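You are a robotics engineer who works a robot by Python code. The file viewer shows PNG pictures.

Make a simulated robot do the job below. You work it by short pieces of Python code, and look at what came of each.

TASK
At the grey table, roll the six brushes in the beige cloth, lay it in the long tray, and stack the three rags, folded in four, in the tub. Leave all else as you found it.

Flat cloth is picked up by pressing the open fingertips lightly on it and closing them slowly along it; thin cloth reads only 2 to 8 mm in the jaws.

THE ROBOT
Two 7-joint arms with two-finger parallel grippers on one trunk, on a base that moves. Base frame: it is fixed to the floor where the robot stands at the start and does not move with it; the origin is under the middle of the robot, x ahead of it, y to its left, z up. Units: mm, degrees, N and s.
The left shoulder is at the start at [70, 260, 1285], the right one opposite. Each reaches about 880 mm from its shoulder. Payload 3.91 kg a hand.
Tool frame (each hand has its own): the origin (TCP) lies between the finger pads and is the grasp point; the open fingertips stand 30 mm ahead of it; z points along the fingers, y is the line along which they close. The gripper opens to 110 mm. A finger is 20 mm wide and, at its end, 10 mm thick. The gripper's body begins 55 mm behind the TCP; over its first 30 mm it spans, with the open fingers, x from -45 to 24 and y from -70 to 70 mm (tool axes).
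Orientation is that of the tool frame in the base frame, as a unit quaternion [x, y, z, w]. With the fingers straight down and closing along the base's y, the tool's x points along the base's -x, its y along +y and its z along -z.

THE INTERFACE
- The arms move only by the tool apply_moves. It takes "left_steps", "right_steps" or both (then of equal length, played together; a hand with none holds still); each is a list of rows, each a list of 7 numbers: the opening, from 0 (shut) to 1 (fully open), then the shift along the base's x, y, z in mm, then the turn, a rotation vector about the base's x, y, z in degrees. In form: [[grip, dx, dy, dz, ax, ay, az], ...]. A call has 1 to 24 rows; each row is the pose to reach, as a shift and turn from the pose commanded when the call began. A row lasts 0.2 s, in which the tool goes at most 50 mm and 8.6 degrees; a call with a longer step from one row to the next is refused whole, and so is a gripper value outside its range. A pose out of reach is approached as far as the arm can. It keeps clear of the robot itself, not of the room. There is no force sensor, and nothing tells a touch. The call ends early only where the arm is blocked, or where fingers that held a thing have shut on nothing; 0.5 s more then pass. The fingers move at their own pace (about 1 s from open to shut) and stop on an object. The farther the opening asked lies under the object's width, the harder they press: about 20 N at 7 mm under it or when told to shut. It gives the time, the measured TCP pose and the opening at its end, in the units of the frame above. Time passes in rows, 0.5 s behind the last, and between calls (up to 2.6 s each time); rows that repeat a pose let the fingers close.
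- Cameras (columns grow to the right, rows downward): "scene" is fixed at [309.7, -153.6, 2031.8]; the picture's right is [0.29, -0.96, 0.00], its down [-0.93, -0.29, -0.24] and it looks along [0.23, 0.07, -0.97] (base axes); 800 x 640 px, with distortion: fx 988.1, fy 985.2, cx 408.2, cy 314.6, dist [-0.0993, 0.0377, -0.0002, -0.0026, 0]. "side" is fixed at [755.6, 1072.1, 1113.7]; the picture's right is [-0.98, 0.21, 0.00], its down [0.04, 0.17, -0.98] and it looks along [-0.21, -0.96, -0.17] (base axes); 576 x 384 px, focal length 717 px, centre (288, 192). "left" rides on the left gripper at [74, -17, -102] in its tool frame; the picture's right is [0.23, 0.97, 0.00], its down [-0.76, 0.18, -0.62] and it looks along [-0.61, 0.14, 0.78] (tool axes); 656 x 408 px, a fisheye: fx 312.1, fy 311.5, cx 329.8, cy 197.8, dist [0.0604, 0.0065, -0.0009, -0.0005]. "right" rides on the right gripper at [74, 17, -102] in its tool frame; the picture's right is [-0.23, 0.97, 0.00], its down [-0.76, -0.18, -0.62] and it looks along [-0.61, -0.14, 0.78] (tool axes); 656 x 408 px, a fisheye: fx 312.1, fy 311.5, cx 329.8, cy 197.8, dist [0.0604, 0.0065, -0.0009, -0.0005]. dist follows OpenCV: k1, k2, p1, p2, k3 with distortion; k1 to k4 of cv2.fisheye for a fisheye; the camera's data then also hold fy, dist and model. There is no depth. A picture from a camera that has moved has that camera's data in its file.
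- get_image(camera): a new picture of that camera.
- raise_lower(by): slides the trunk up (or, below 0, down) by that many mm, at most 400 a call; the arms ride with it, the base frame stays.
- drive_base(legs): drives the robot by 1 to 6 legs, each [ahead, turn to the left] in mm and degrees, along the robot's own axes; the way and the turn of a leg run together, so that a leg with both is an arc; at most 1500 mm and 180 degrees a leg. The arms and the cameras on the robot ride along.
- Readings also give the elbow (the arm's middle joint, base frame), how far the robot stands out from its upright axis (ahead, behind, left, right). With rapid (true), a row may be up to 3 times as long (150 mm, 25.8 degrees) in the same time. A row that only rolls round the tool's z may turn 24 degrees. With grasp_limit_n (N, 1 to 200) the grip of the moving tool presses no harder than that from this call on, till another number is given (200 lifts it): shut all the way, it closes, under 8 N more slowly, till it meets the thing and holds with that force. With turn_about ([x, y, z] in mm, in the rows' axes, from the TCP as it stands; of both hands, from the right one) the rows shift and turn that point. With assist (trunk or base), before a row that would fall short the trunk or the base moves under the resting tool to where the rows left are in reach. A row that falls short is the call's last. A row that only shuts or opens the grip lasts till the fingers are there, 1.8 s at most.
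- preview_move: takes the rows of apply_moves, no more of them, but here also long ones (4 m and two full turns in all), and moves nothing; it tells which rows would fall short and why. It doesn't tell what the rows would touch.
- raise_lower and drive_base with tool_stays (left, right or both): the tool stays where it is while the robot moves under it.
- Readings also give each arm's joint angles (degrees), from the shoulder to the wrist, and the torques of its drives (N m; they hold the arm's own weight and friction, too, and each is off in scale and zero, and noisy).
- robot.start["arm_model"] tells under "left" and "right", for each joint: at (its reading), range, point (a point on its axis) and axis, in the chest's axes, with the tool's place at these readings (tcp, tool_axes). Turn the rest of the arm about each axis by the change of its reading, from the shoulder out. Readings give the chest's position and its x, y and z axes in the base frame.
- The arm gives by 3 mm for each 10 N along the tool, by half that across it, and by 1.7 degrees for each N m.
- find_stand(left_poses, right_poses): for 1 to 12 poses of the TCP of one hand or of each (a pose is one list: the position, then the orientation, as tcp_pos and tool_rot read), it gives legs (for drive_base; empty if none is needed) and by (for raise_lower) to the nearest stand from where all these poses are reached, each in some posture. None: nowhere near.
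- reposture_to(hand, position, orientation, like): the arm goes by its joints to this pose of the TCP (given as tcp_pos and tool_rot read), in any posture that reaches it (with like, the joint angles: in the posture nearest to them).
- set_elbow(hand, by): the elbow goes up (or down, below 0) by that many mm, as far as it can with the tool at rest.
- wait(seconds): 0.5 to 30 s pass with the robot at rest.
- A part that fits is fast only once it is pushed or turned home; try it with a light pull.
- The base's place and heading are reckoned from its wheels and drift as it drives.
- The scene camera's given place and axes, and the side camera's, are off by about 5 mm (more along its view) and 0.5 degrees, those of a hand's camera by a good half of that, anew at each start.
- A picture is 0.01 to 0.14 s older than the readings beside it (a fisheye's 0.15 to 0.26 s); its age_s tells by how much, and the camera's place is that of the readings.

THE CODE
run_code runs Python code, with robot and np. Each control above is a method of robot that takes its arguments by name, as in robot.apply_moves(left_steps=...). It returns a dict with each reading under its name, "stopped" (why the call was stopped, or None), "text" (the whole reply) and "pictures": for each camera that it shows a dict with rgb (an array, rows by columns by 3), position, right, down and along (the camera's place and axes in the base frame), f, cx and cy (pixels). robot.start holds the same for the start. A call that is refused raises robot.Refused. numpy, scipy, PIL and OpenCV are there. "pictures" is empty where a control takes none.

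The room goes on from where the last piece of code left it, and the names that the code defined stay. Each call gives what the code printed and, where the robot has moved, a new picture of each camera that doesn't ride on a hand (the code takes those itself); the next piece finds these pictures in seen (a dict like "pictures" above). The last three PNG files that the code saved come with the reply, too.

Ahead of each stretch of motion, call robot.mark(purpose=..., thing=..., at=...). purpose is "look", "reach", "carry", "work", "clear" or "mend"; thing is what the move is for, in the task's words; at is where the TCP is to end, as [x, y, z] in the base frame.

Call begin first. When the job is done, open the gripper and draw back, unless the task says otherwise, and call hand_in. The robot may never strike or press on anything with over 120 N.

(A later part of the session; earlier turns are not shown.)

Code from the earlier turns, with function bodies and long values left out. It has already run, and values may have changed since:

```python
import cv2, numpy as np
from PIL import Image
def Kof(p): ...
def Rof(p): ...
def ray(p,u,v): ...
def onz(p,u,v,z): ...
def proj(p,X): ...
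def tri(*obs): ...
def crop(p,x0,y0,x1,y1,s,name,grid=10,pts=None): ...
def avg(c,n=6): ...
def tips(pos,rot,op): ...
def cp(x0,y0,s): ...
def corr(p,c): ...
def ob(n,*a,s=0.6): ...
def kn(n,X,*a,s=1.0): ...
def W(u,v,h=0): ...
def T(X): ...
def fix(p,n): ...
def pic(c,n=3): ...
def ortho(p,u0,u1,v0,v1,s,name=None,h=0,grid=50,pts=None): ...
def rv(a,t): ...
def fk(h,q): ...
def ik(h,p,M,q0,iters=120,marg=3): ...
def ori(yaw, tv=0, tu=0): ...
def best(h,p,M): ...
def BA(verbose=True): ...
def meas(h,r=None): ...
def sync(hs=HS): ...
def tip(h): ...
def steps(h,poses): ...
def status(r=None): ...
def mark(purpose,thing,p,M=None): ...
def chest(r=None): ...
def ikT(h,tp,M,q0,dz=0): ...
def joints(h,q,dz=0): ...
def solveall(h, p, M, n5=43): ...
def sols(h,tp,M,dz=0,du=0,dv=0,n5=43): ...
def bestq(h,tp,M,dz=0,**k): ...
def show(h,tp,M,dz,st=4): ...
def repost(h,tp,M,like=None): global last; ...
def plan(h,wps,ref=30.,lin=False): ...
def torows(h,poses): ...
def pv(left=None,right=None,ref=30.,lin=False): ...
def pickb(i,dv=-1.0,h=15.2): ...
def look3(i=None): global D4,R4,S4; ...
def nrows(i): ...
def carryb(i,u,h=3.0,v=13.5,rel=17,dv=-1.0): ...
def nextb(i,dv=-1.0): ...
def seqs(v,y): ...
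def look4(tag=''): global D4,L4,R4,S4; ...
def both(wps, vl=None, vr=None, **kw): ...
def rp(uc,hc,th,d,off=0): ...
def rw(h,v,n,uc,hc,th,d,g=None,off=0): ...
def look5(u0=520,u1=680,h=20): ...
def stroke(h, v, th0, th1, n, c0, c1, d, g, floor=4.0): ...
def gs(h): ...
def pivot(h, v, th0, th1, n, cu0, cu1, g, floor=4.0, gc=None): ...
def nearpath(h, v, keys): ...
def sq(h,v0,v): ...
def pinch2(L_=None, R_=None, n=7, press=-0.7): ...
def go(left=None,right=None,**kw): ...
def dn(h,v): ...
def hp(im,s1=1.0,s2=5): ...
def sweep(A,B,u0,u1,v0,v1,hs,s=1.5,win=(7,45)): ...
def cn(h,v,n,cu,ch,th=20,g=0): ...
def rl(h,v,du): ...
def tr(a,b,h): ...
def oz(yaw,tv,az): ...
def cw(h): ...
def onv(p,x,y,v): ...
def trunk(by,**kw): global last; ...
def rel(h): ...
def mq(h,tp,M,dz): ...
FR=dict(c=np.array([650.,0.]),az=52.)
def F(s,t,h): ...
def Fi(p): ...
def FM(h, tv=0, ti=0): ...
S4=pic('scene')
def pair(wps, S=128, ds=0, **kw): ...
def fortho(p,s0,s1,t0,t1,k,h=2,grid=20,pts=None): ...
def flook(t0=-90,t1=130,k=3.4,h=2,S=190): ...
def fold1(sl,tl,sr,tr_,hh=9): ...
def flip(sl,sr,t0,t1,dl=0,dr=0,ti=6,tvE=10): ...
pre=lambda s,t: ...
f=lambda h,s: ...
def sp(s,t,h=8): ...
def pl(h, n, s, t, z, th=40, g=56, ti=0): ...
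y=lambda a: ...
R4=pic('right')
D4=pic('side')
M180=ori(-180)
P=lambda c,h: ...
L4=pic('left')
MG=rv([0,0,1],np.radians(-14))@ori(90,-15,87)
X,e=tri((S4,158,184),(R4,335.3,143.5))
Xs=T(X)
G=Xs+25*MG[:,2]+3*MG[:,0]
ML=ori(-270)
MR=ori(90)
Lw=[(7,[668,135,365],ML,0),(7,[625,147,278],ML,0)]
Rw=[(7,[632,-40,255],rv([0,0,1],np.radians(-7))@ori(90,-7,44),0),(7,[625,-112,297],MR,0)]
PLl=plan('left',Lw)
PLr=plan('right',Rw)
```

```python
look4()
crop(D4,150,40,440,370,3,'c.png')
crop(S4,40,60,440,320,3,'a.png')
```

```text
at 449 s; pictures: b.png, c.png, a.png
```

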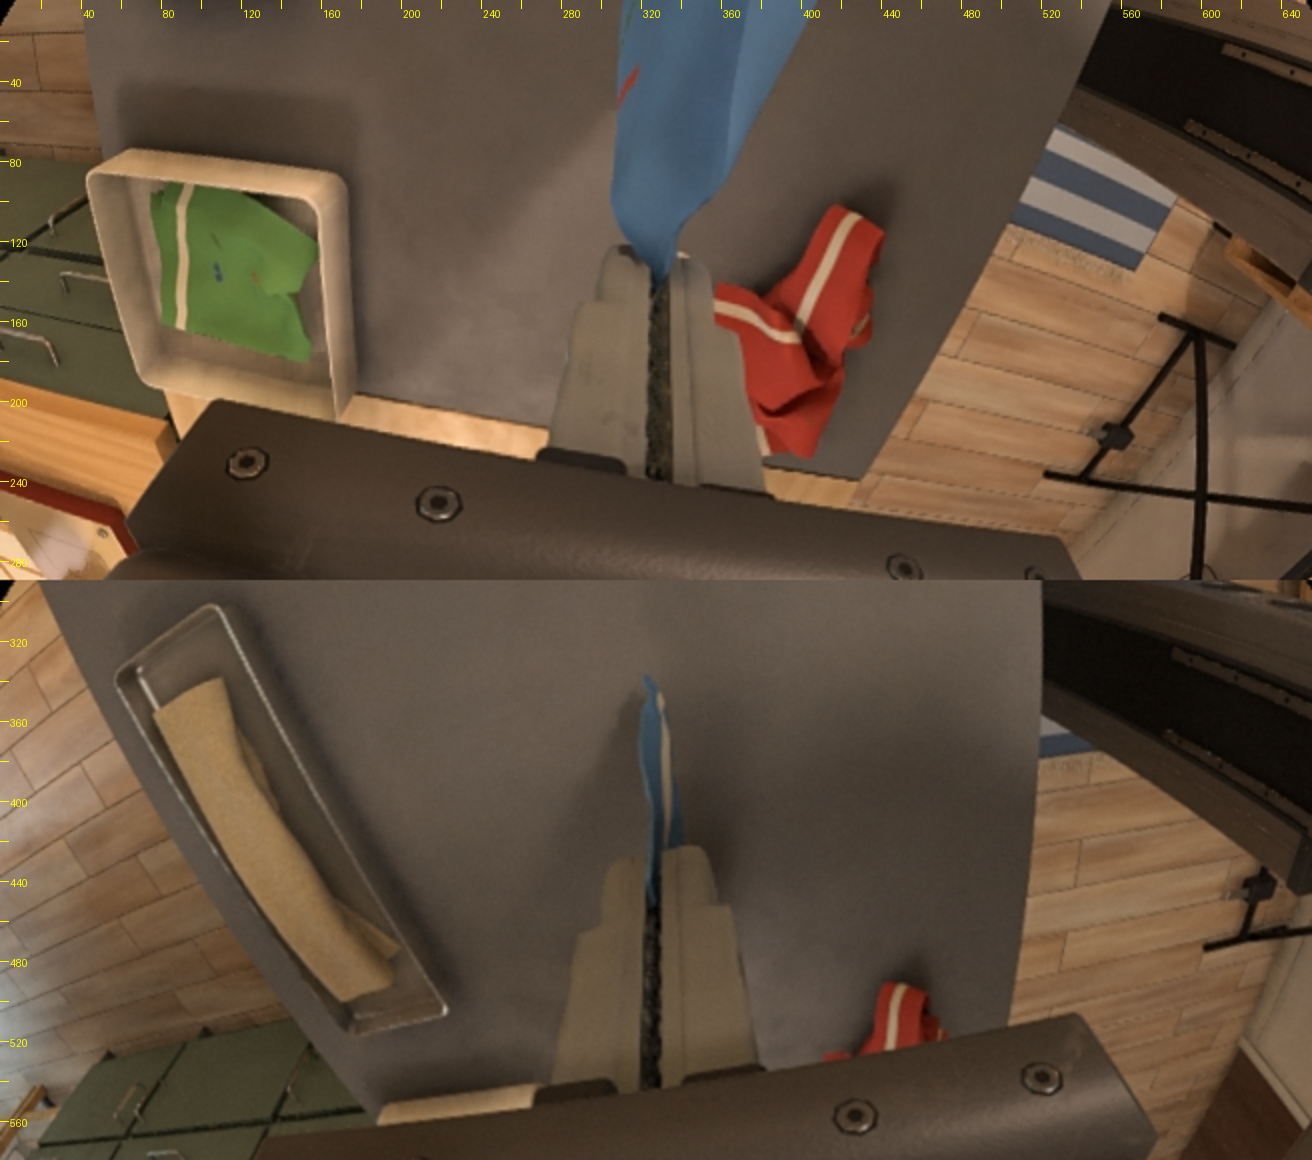

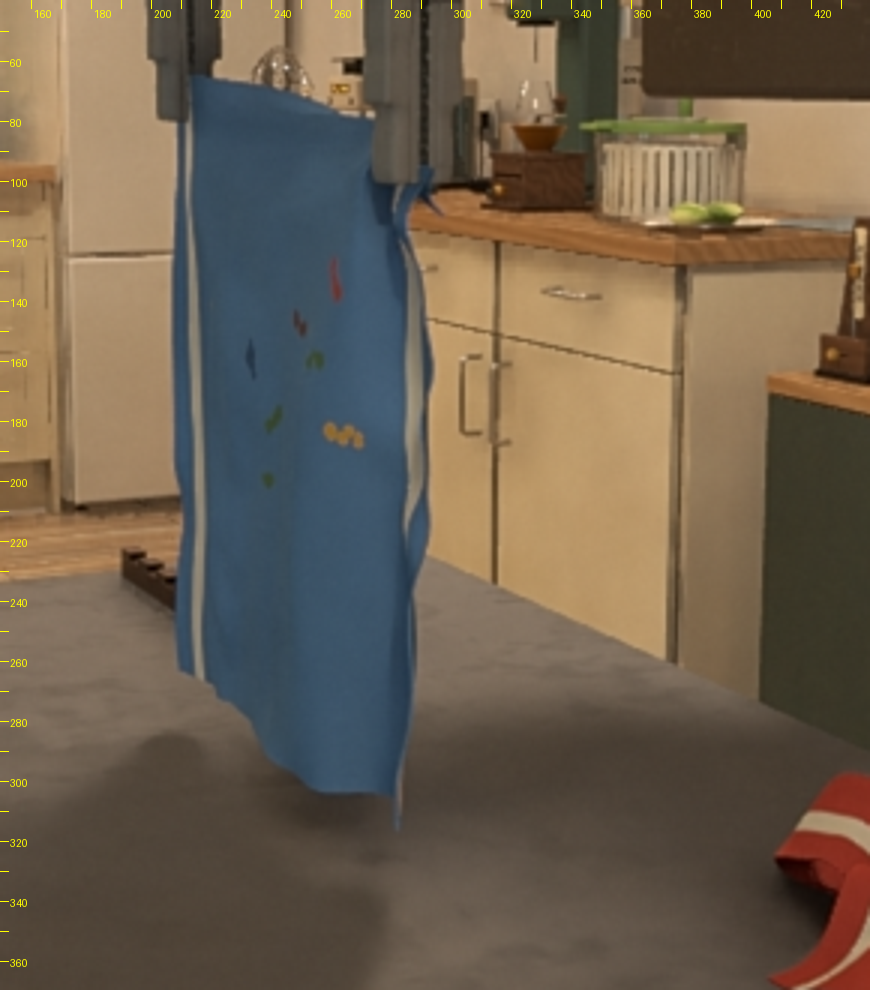

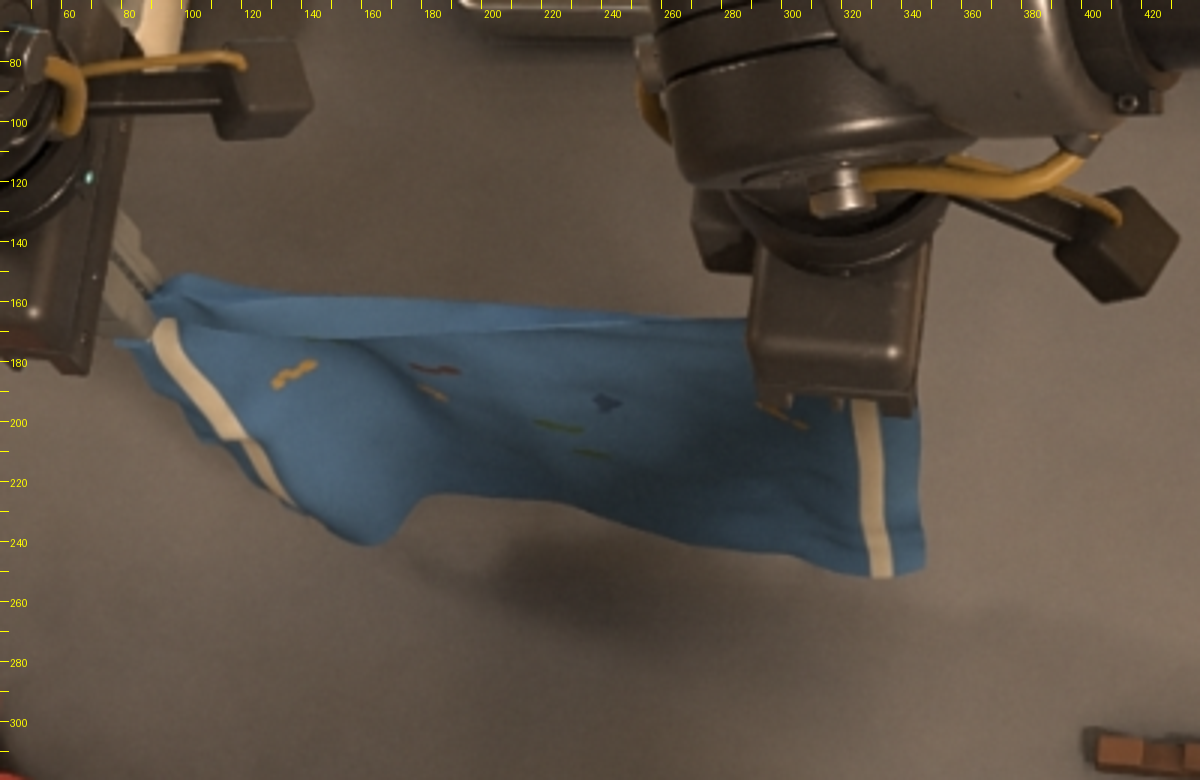

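```python
ML=ori(-270,0,24)
Lw=[(4,[625,149,270],ML,0)]
Rw=[(4,[625,-112,289],MR,0)]
if pv(Lw,Rw):
    go(Lw,Rw)
    look4()
    crop(D4,150,40,440,370,3,'c.png')
    crop(S4,40,60,440,320,3,'a.png')
```

```text
left 4 rows; max step 4.0 mm 6.0 deg
right 4 rows; max step 2.0 mm 0.0 deg
every row is in reach
left tip [626.2 148.8 270.3] err [ 1.2 -0.2  0.3] rot err 0.6 open 2.7 q [ 124.   -2. -124.  117.  -69.   25.  -73.] elbow [593. 217. 683.]
right tip [ 625.6 -112.   288.6] err [ 0.6  0.  -0.4] rot err 0.3 open 2.0 q [ 119.   16. -109.  122.  -66.   18.  105.] elbow [ 601. -339.  655.]
t 450.3 chest z 1289.6 stopped None
at 451 s; pictures: scene, side, b.png, c.png, a.png
```

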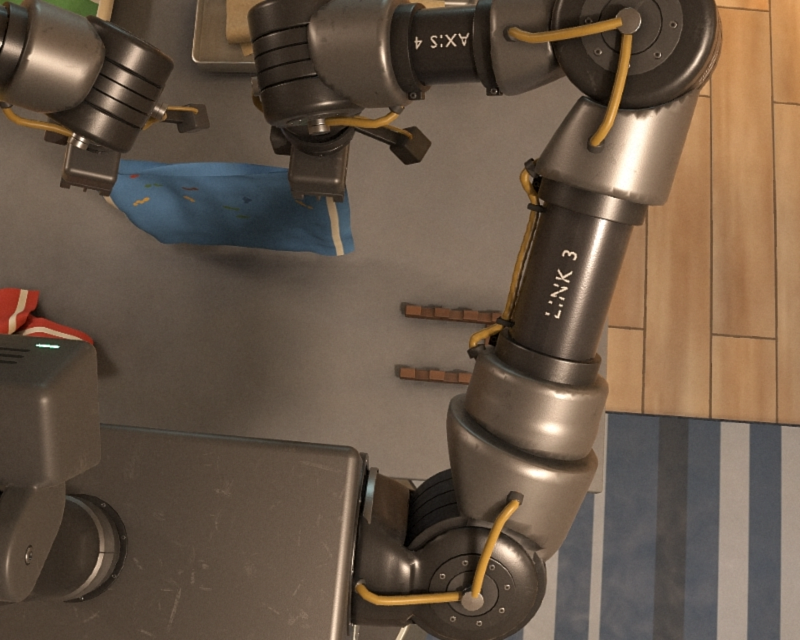

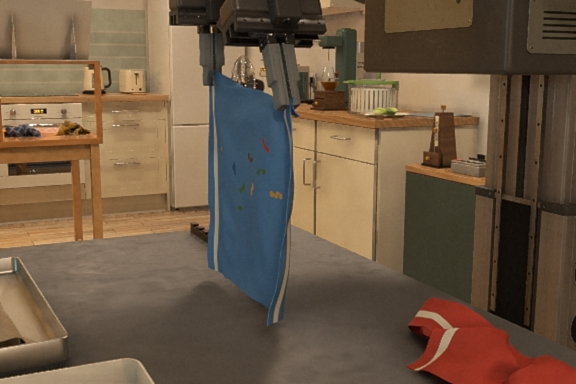

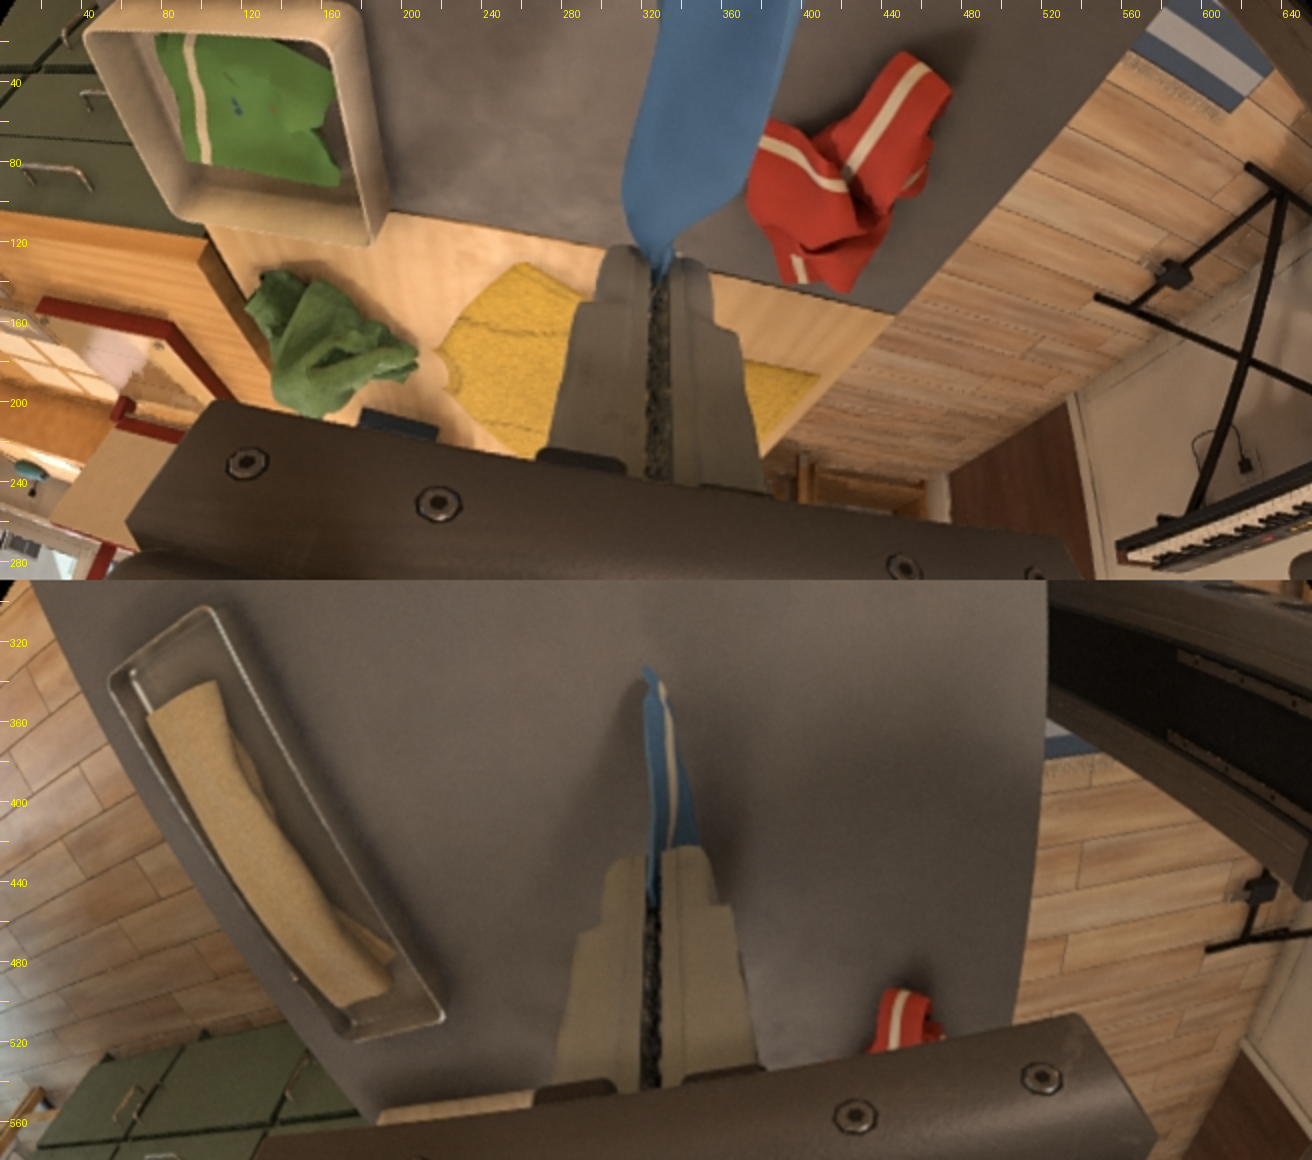

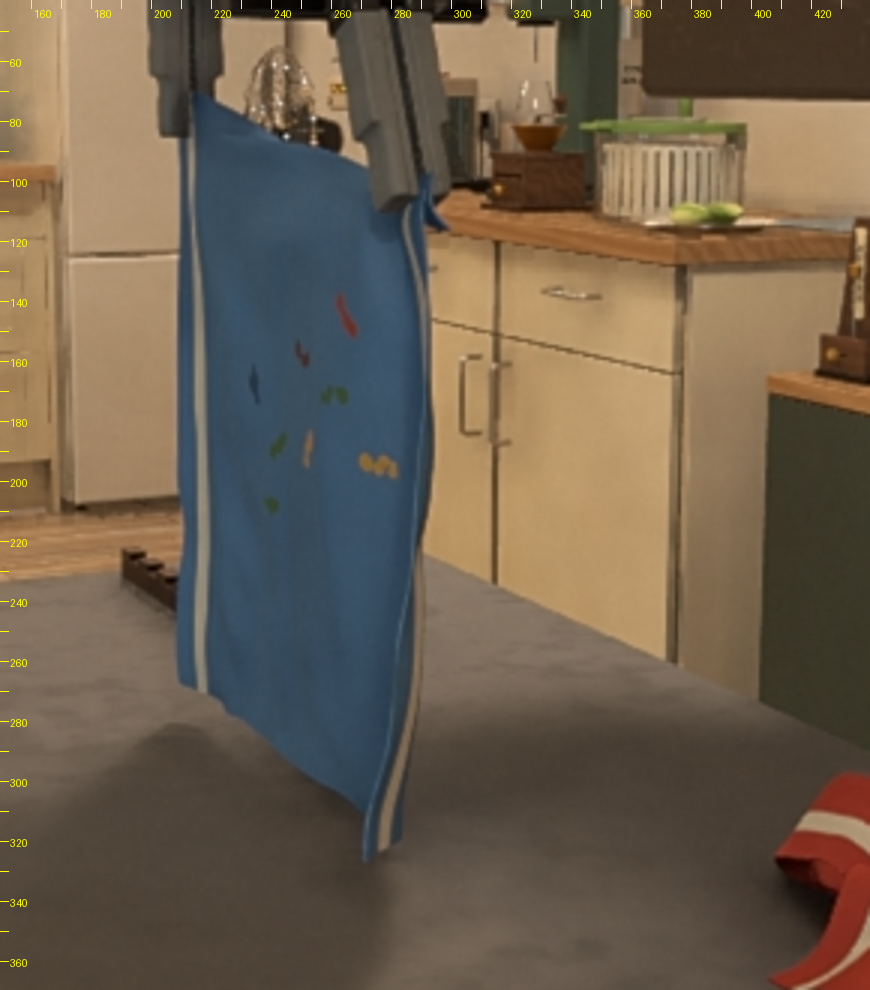

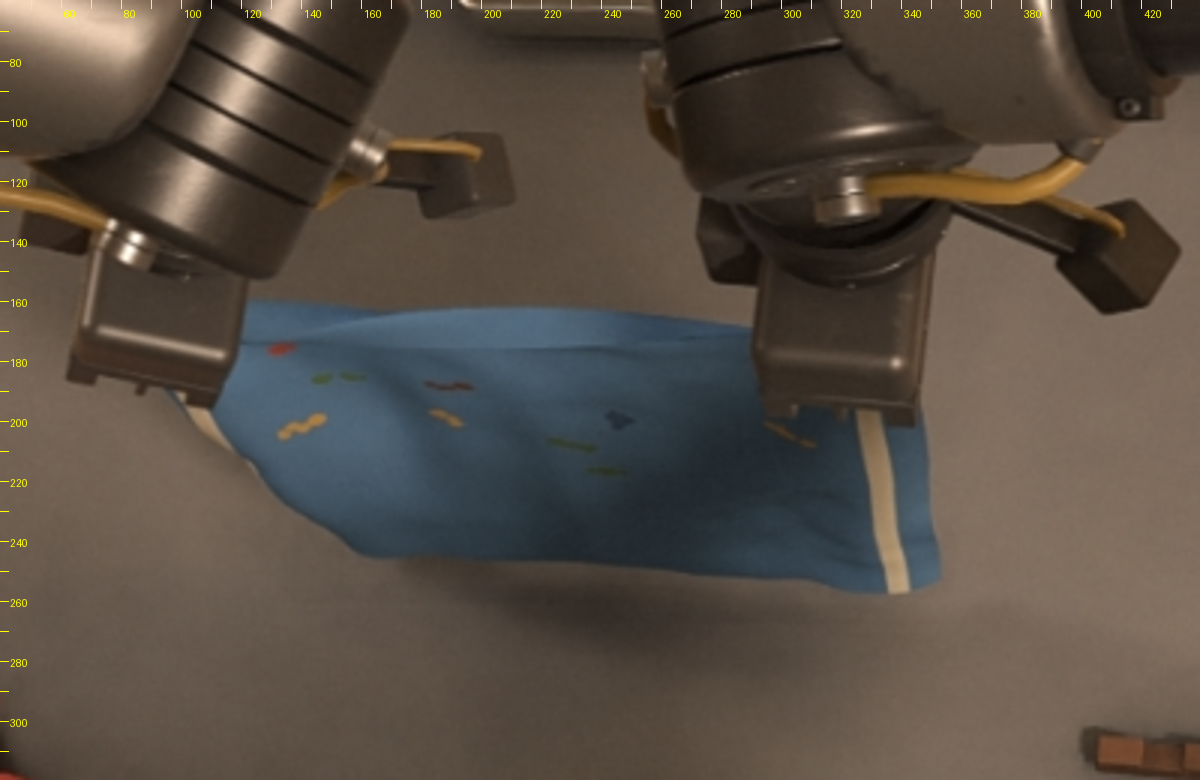

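```python
pts=[(2,630,0,250),(3,662,-10,241),(2,692,-12,222),(3,738,-12,180),(4,798,-12,116)]
Lw=[(n,[u,150+dv,h],ML,0) for n,u,dv,h in pts]
Rw=[(n,[u,-112+dv,h+19],MR,0) for n,u,dv,h in pts]
if pv(Lw,Rw):
    mark('work','blue rag',Lw[-1][1],ML)
    go(Lw,Rw)
    FR['c']=np.array([700.,8.])
    look4(); flook(-110,150,3.0)
```

```text
left 14 rows; max step 22.5 mm 0.0 deg
right 14 rows; max step 22.5 mm 0.0 deg
every row is in reach
left tip [799.4 137.7 116.3] err [ 1.4 -0.3  0.3] rot err 0.5 open 2.7 q [  96.  -12. -140.   59.  -71.   22. -110.] elbow [637. 155. 500.]
right tip [ 798.5 -124.3  133.7] err [ 0.5 -0.3 -1.3] rot err 0.4 open 2.0 q [  99.    6. -125.   74.  -59.   18.   70.] elbow [ 648. -281.  527.]
t 454.3 chest z 1289.2 stopped None
at 454 s; pictures: scene, side, c.png, b.png, a.png
```

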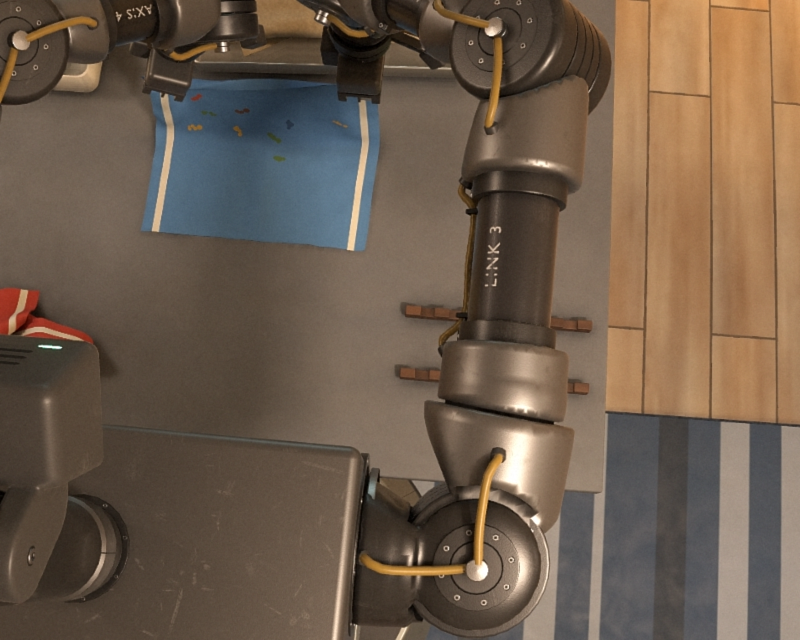

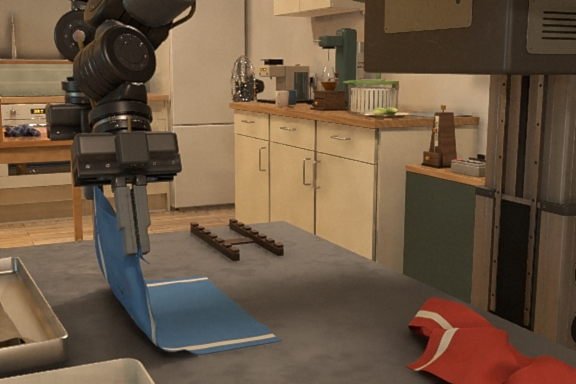

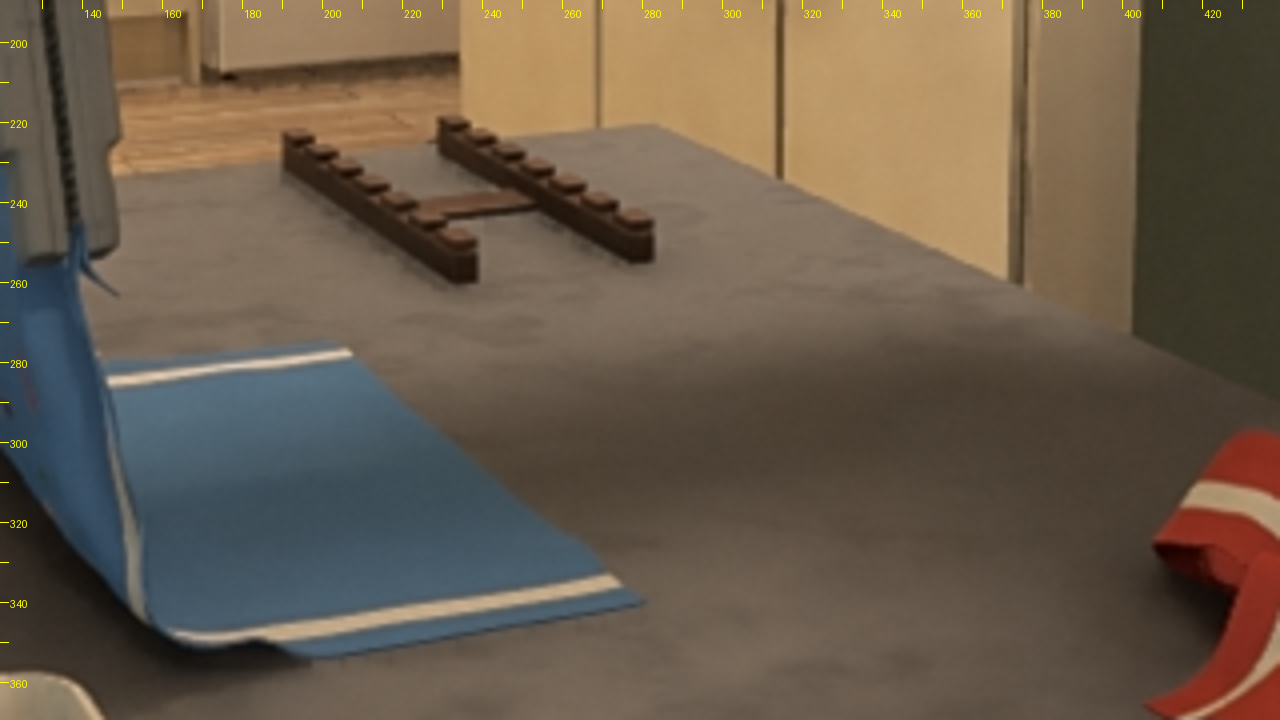

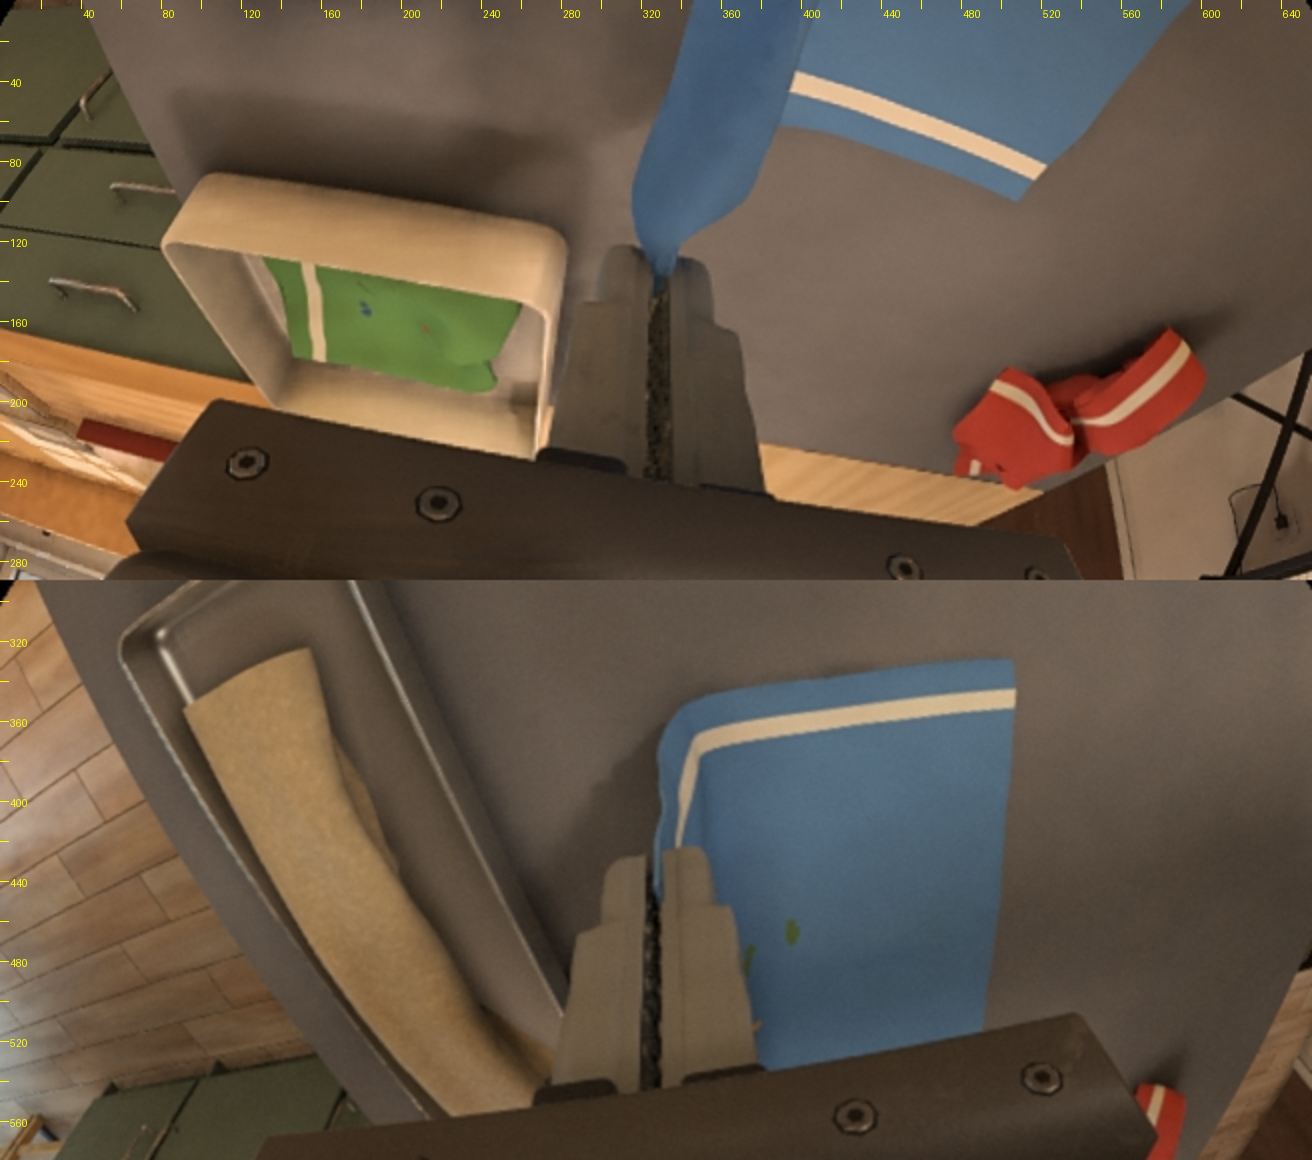

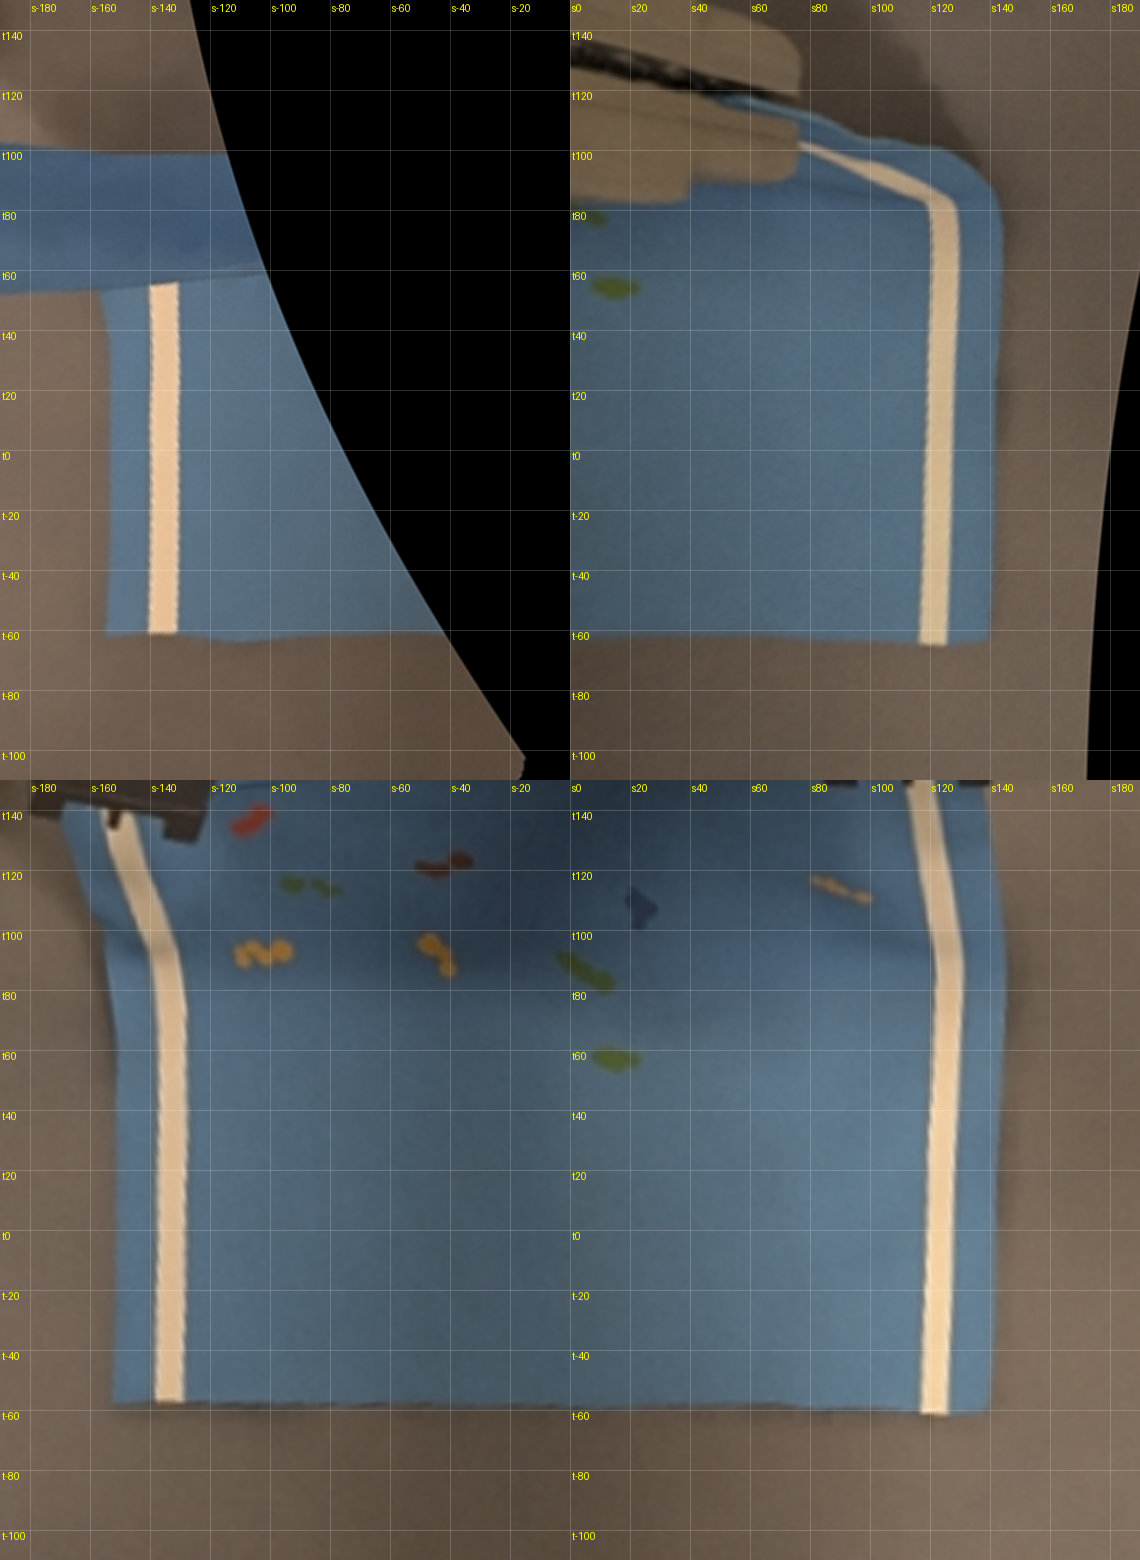

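```python
Lw=[(2,[764,142,106],ori(-270,-2,24),0),(2,[722,146,80],ori(-270,-4,22),0),(2,[692,148,52],ori(-270,-6,20),0),(2,[680,149,30],ori(-270,-6,18),0),(2,[680,149,13],ori(-270,-6,18),0)]
Rw=[(2,[758,-120,122],ori(90,5),0),(2,[710,-117,92],ori(90,12),0),(2,[675,-115,60],ori(90,20),0),(2,[659,-114,32],ori(90,26),0),(2,[658,-114,11],ori(90,28),0)]
if pv(Lw,Rw):
    mark('work','blue rag',Lw[-1][1],Lw[-1][2])
    go(Lw,Rw)
    look4(); flook(-110,130,3.0)
```

```text
left 10 rows; max step 24.9 mm 1.4 deg
right 10 rows; max step 30.6 mm 4.0 deg
every row is in reach
left tip [681.1 148.3  12.9] err [ 1.1 -0.7 -0.1] rot err 0.5 open 2.7 q [  86.   -1. -131.   82.  -68.    5.  -98.] elbow [648. 226. 439.]
right tip [ 657.  -113.7   10.4] err [-1.   0.3 -0.6] rot err 0.1 open 2.0 q [  80.    6. -128.  112.  -65.  -50.  108.] elbow [ 641. -282.  399.]
t 456.9 chest z 1288.3 stopped None
at 457 s; pictures: scene, side, c.png, b.png, a.png
```

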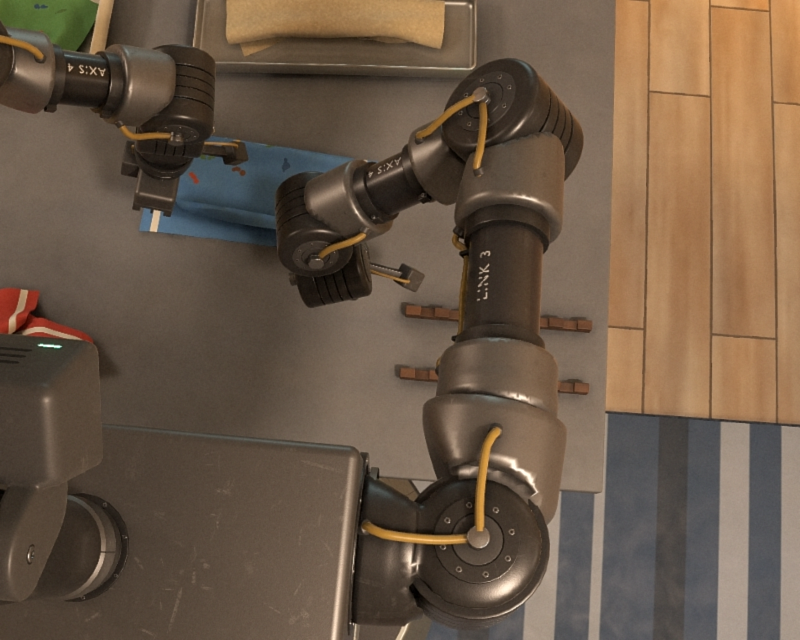

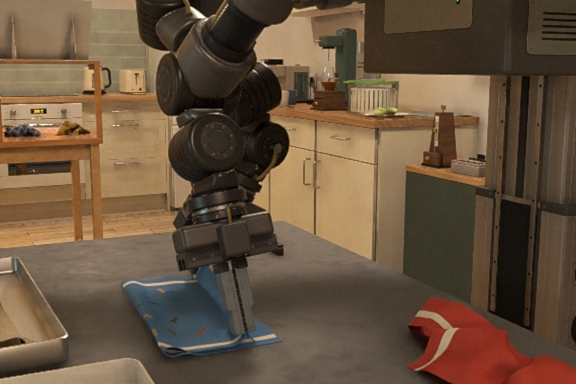

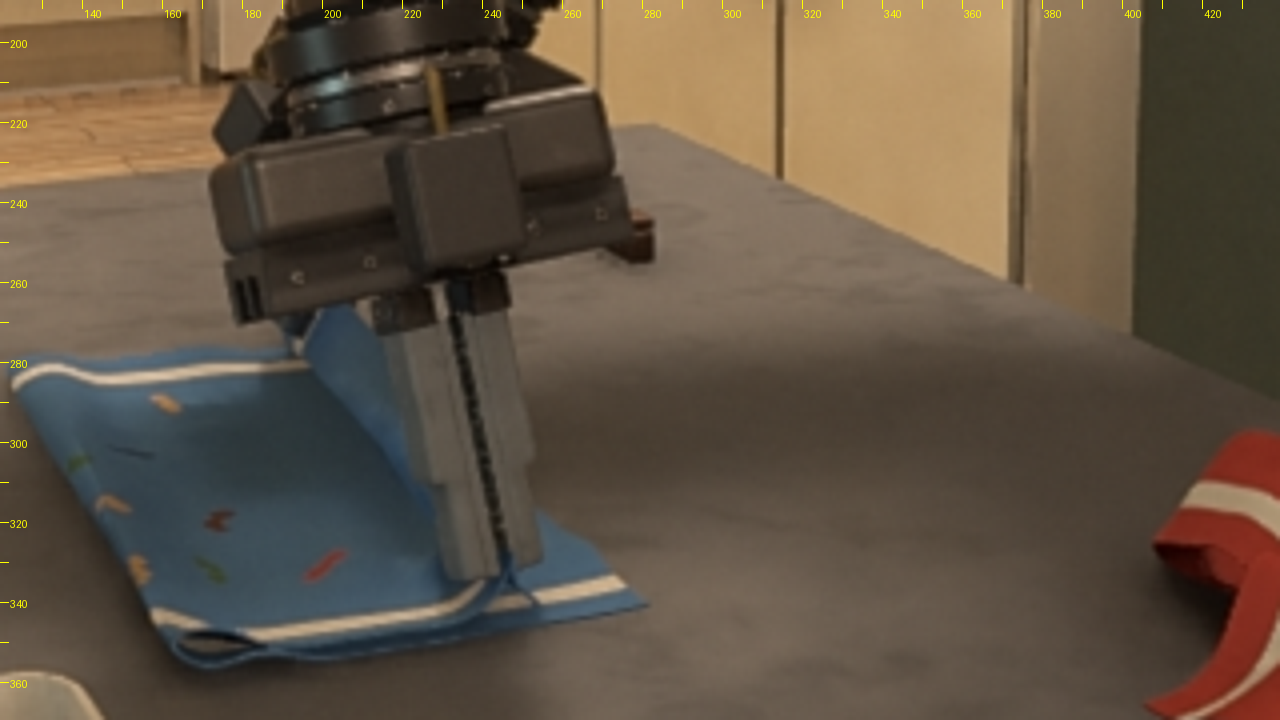

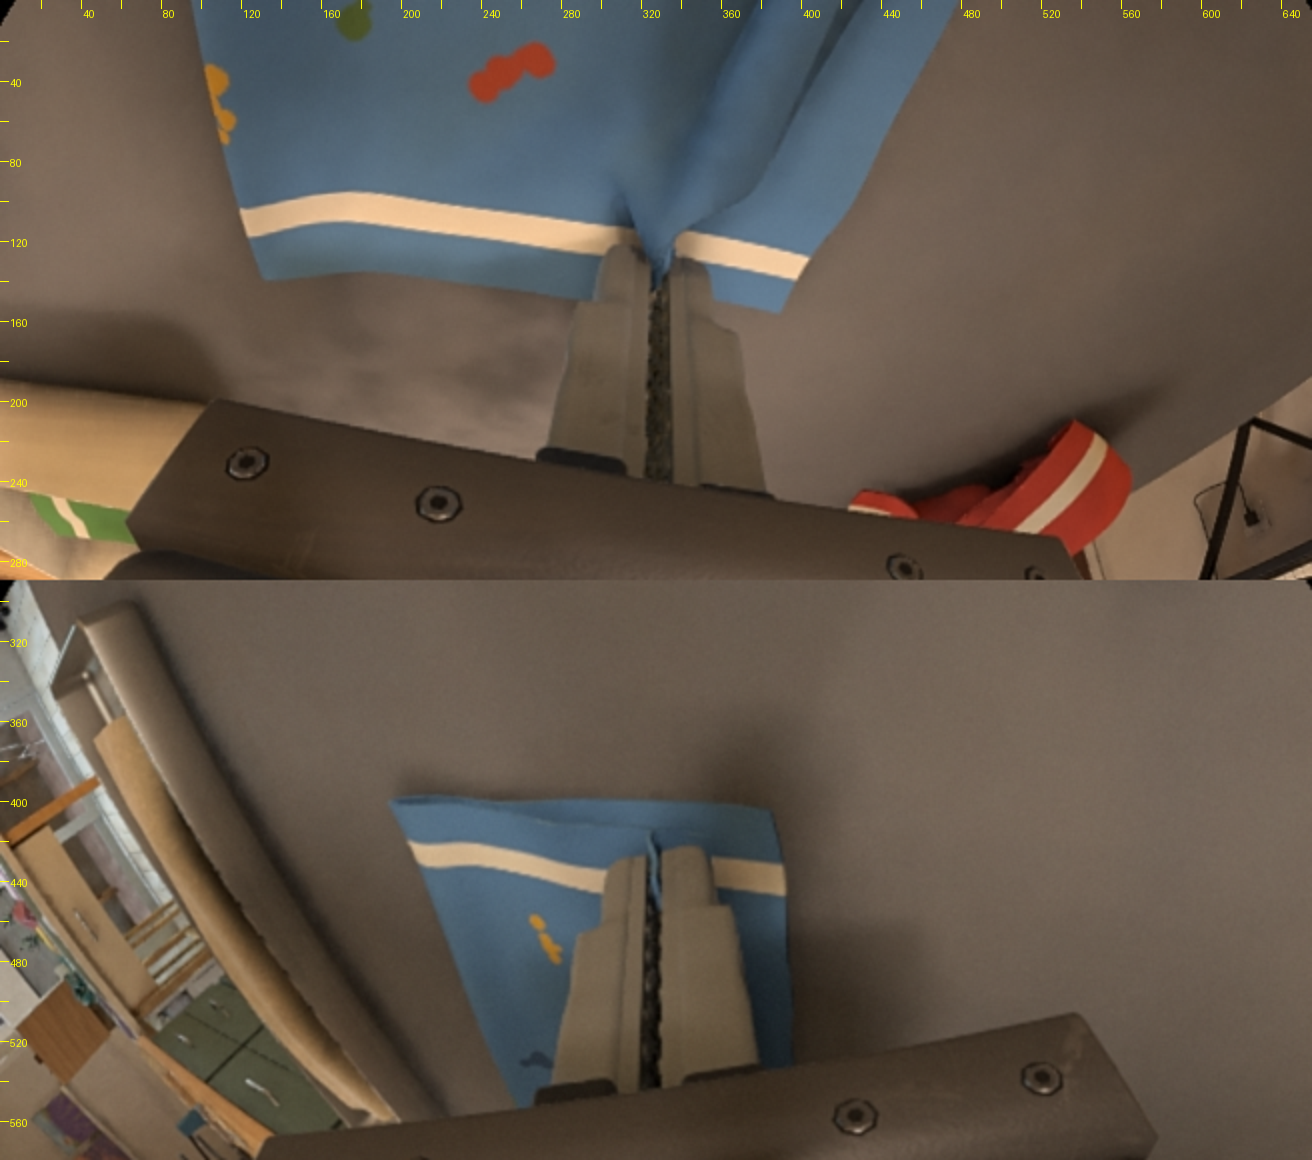

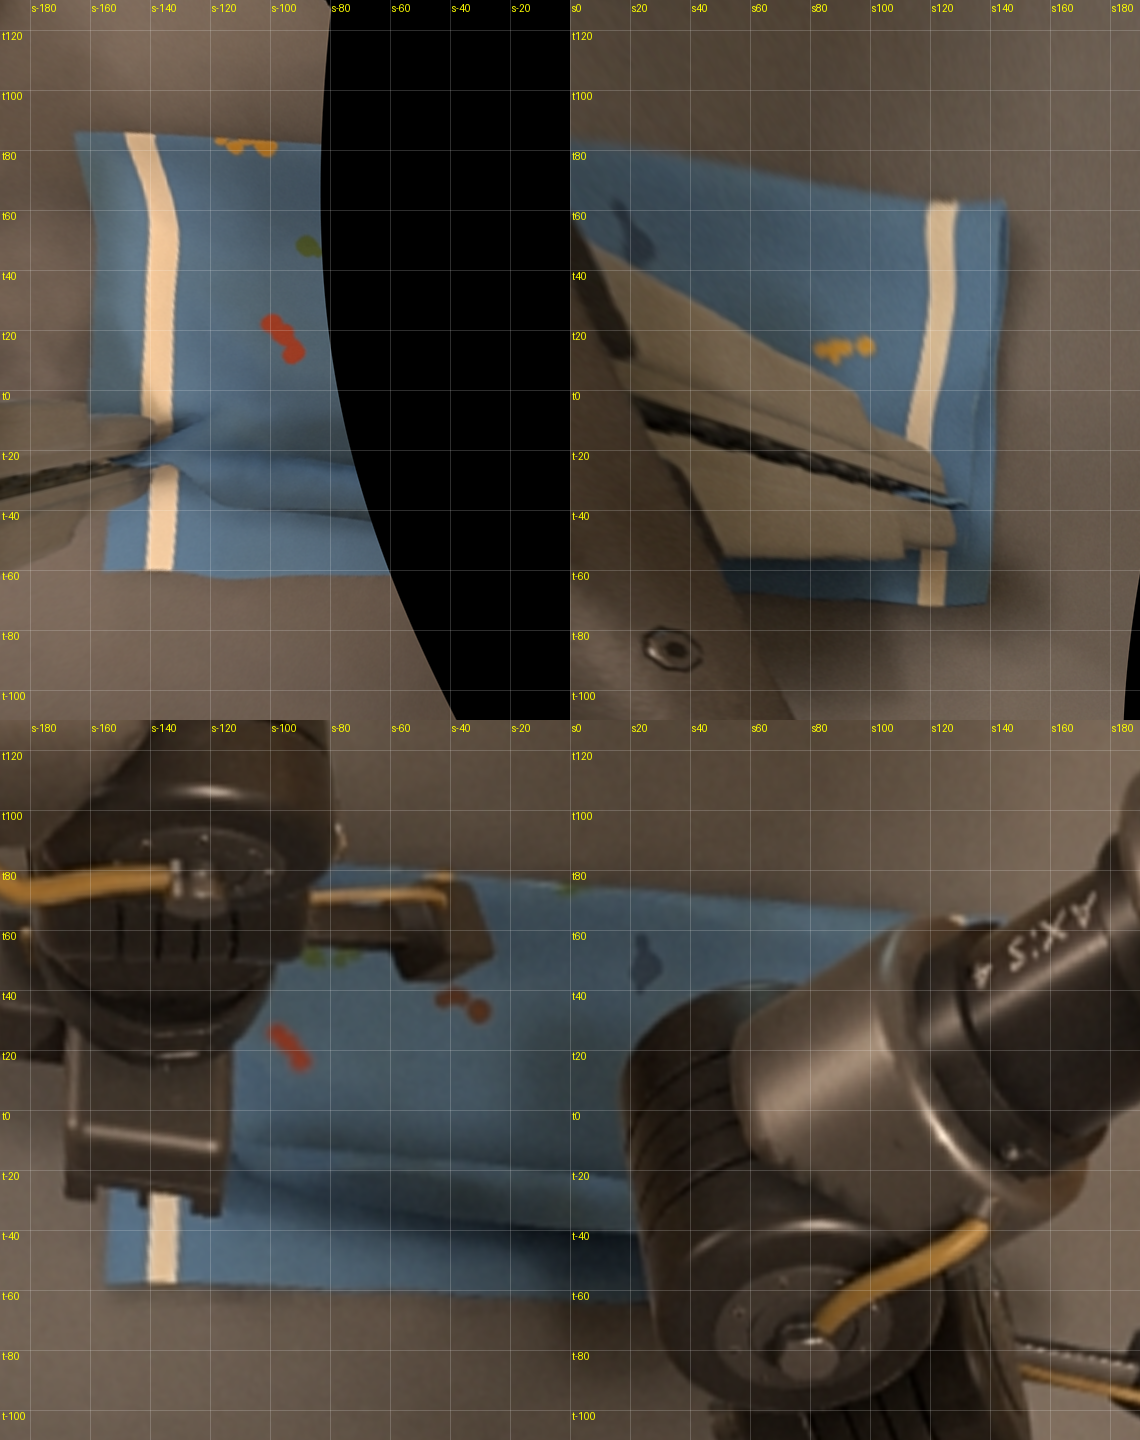

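```python
M1=ori(-270,0,12)
Lw=[(2,[677,149,3.2],M1,0),(3,[666,149,3.2],M1,25),(1,),(2,[670,146,40],ori(-264,0,9),34)]
Rw=[(2,[658,-114,12],ori(90,28),14),(1,),(3,[636,-114,22],ori(90,28),14),(2,[625,-120,60],ori(90,20),24)]
Lw2=[(11,F(-7,8,46),M180,76)]
Rw2=[(7,[680,-215,125],ori(90),40)]
if pv(Lw+Lw2,Rw+Rw2):
    mark('clear','blue rag',Lw[-1][1],M1)
    go(Lw,Rw,quiet=True)
    mark('reach','blue rag',Lw2[-1][1],M180)
    go(Lw2,Rw2)
    look4()
    Image.fromarray(np.vstack([fortho(L4,-190,190,-100,110,3.4,3),fortho(S4,-190,190,-100,110,3.4,3)])).save('a.png')
```

```text
left 19 rows; max step 20.1 mm 7.7 deg
right 19 rows; max step 27.6 mm 4.0 deg
every row is in reach
left tip [709.1  15.5  45.9] err [ 1.1  0.5 -0.1] rot err 0.4 open 76.0 q [  82.   -0. -109.   77.  -70.   -4.  -12.] elbow [645. 223. 419.]
right tip [ 680.1 -215.4  124.9] err [ 0.1 -0.4 -0.1] rot err 0.3 open 41.0 q [  97.   28. -116.  110.  -66.   -2.   79.] elbow [ 616. -420.  512.]
t 462.0 chest z 1288.6 stopped None
at 462 s; pictures: scene, side, c.png, b.png, a.png
```

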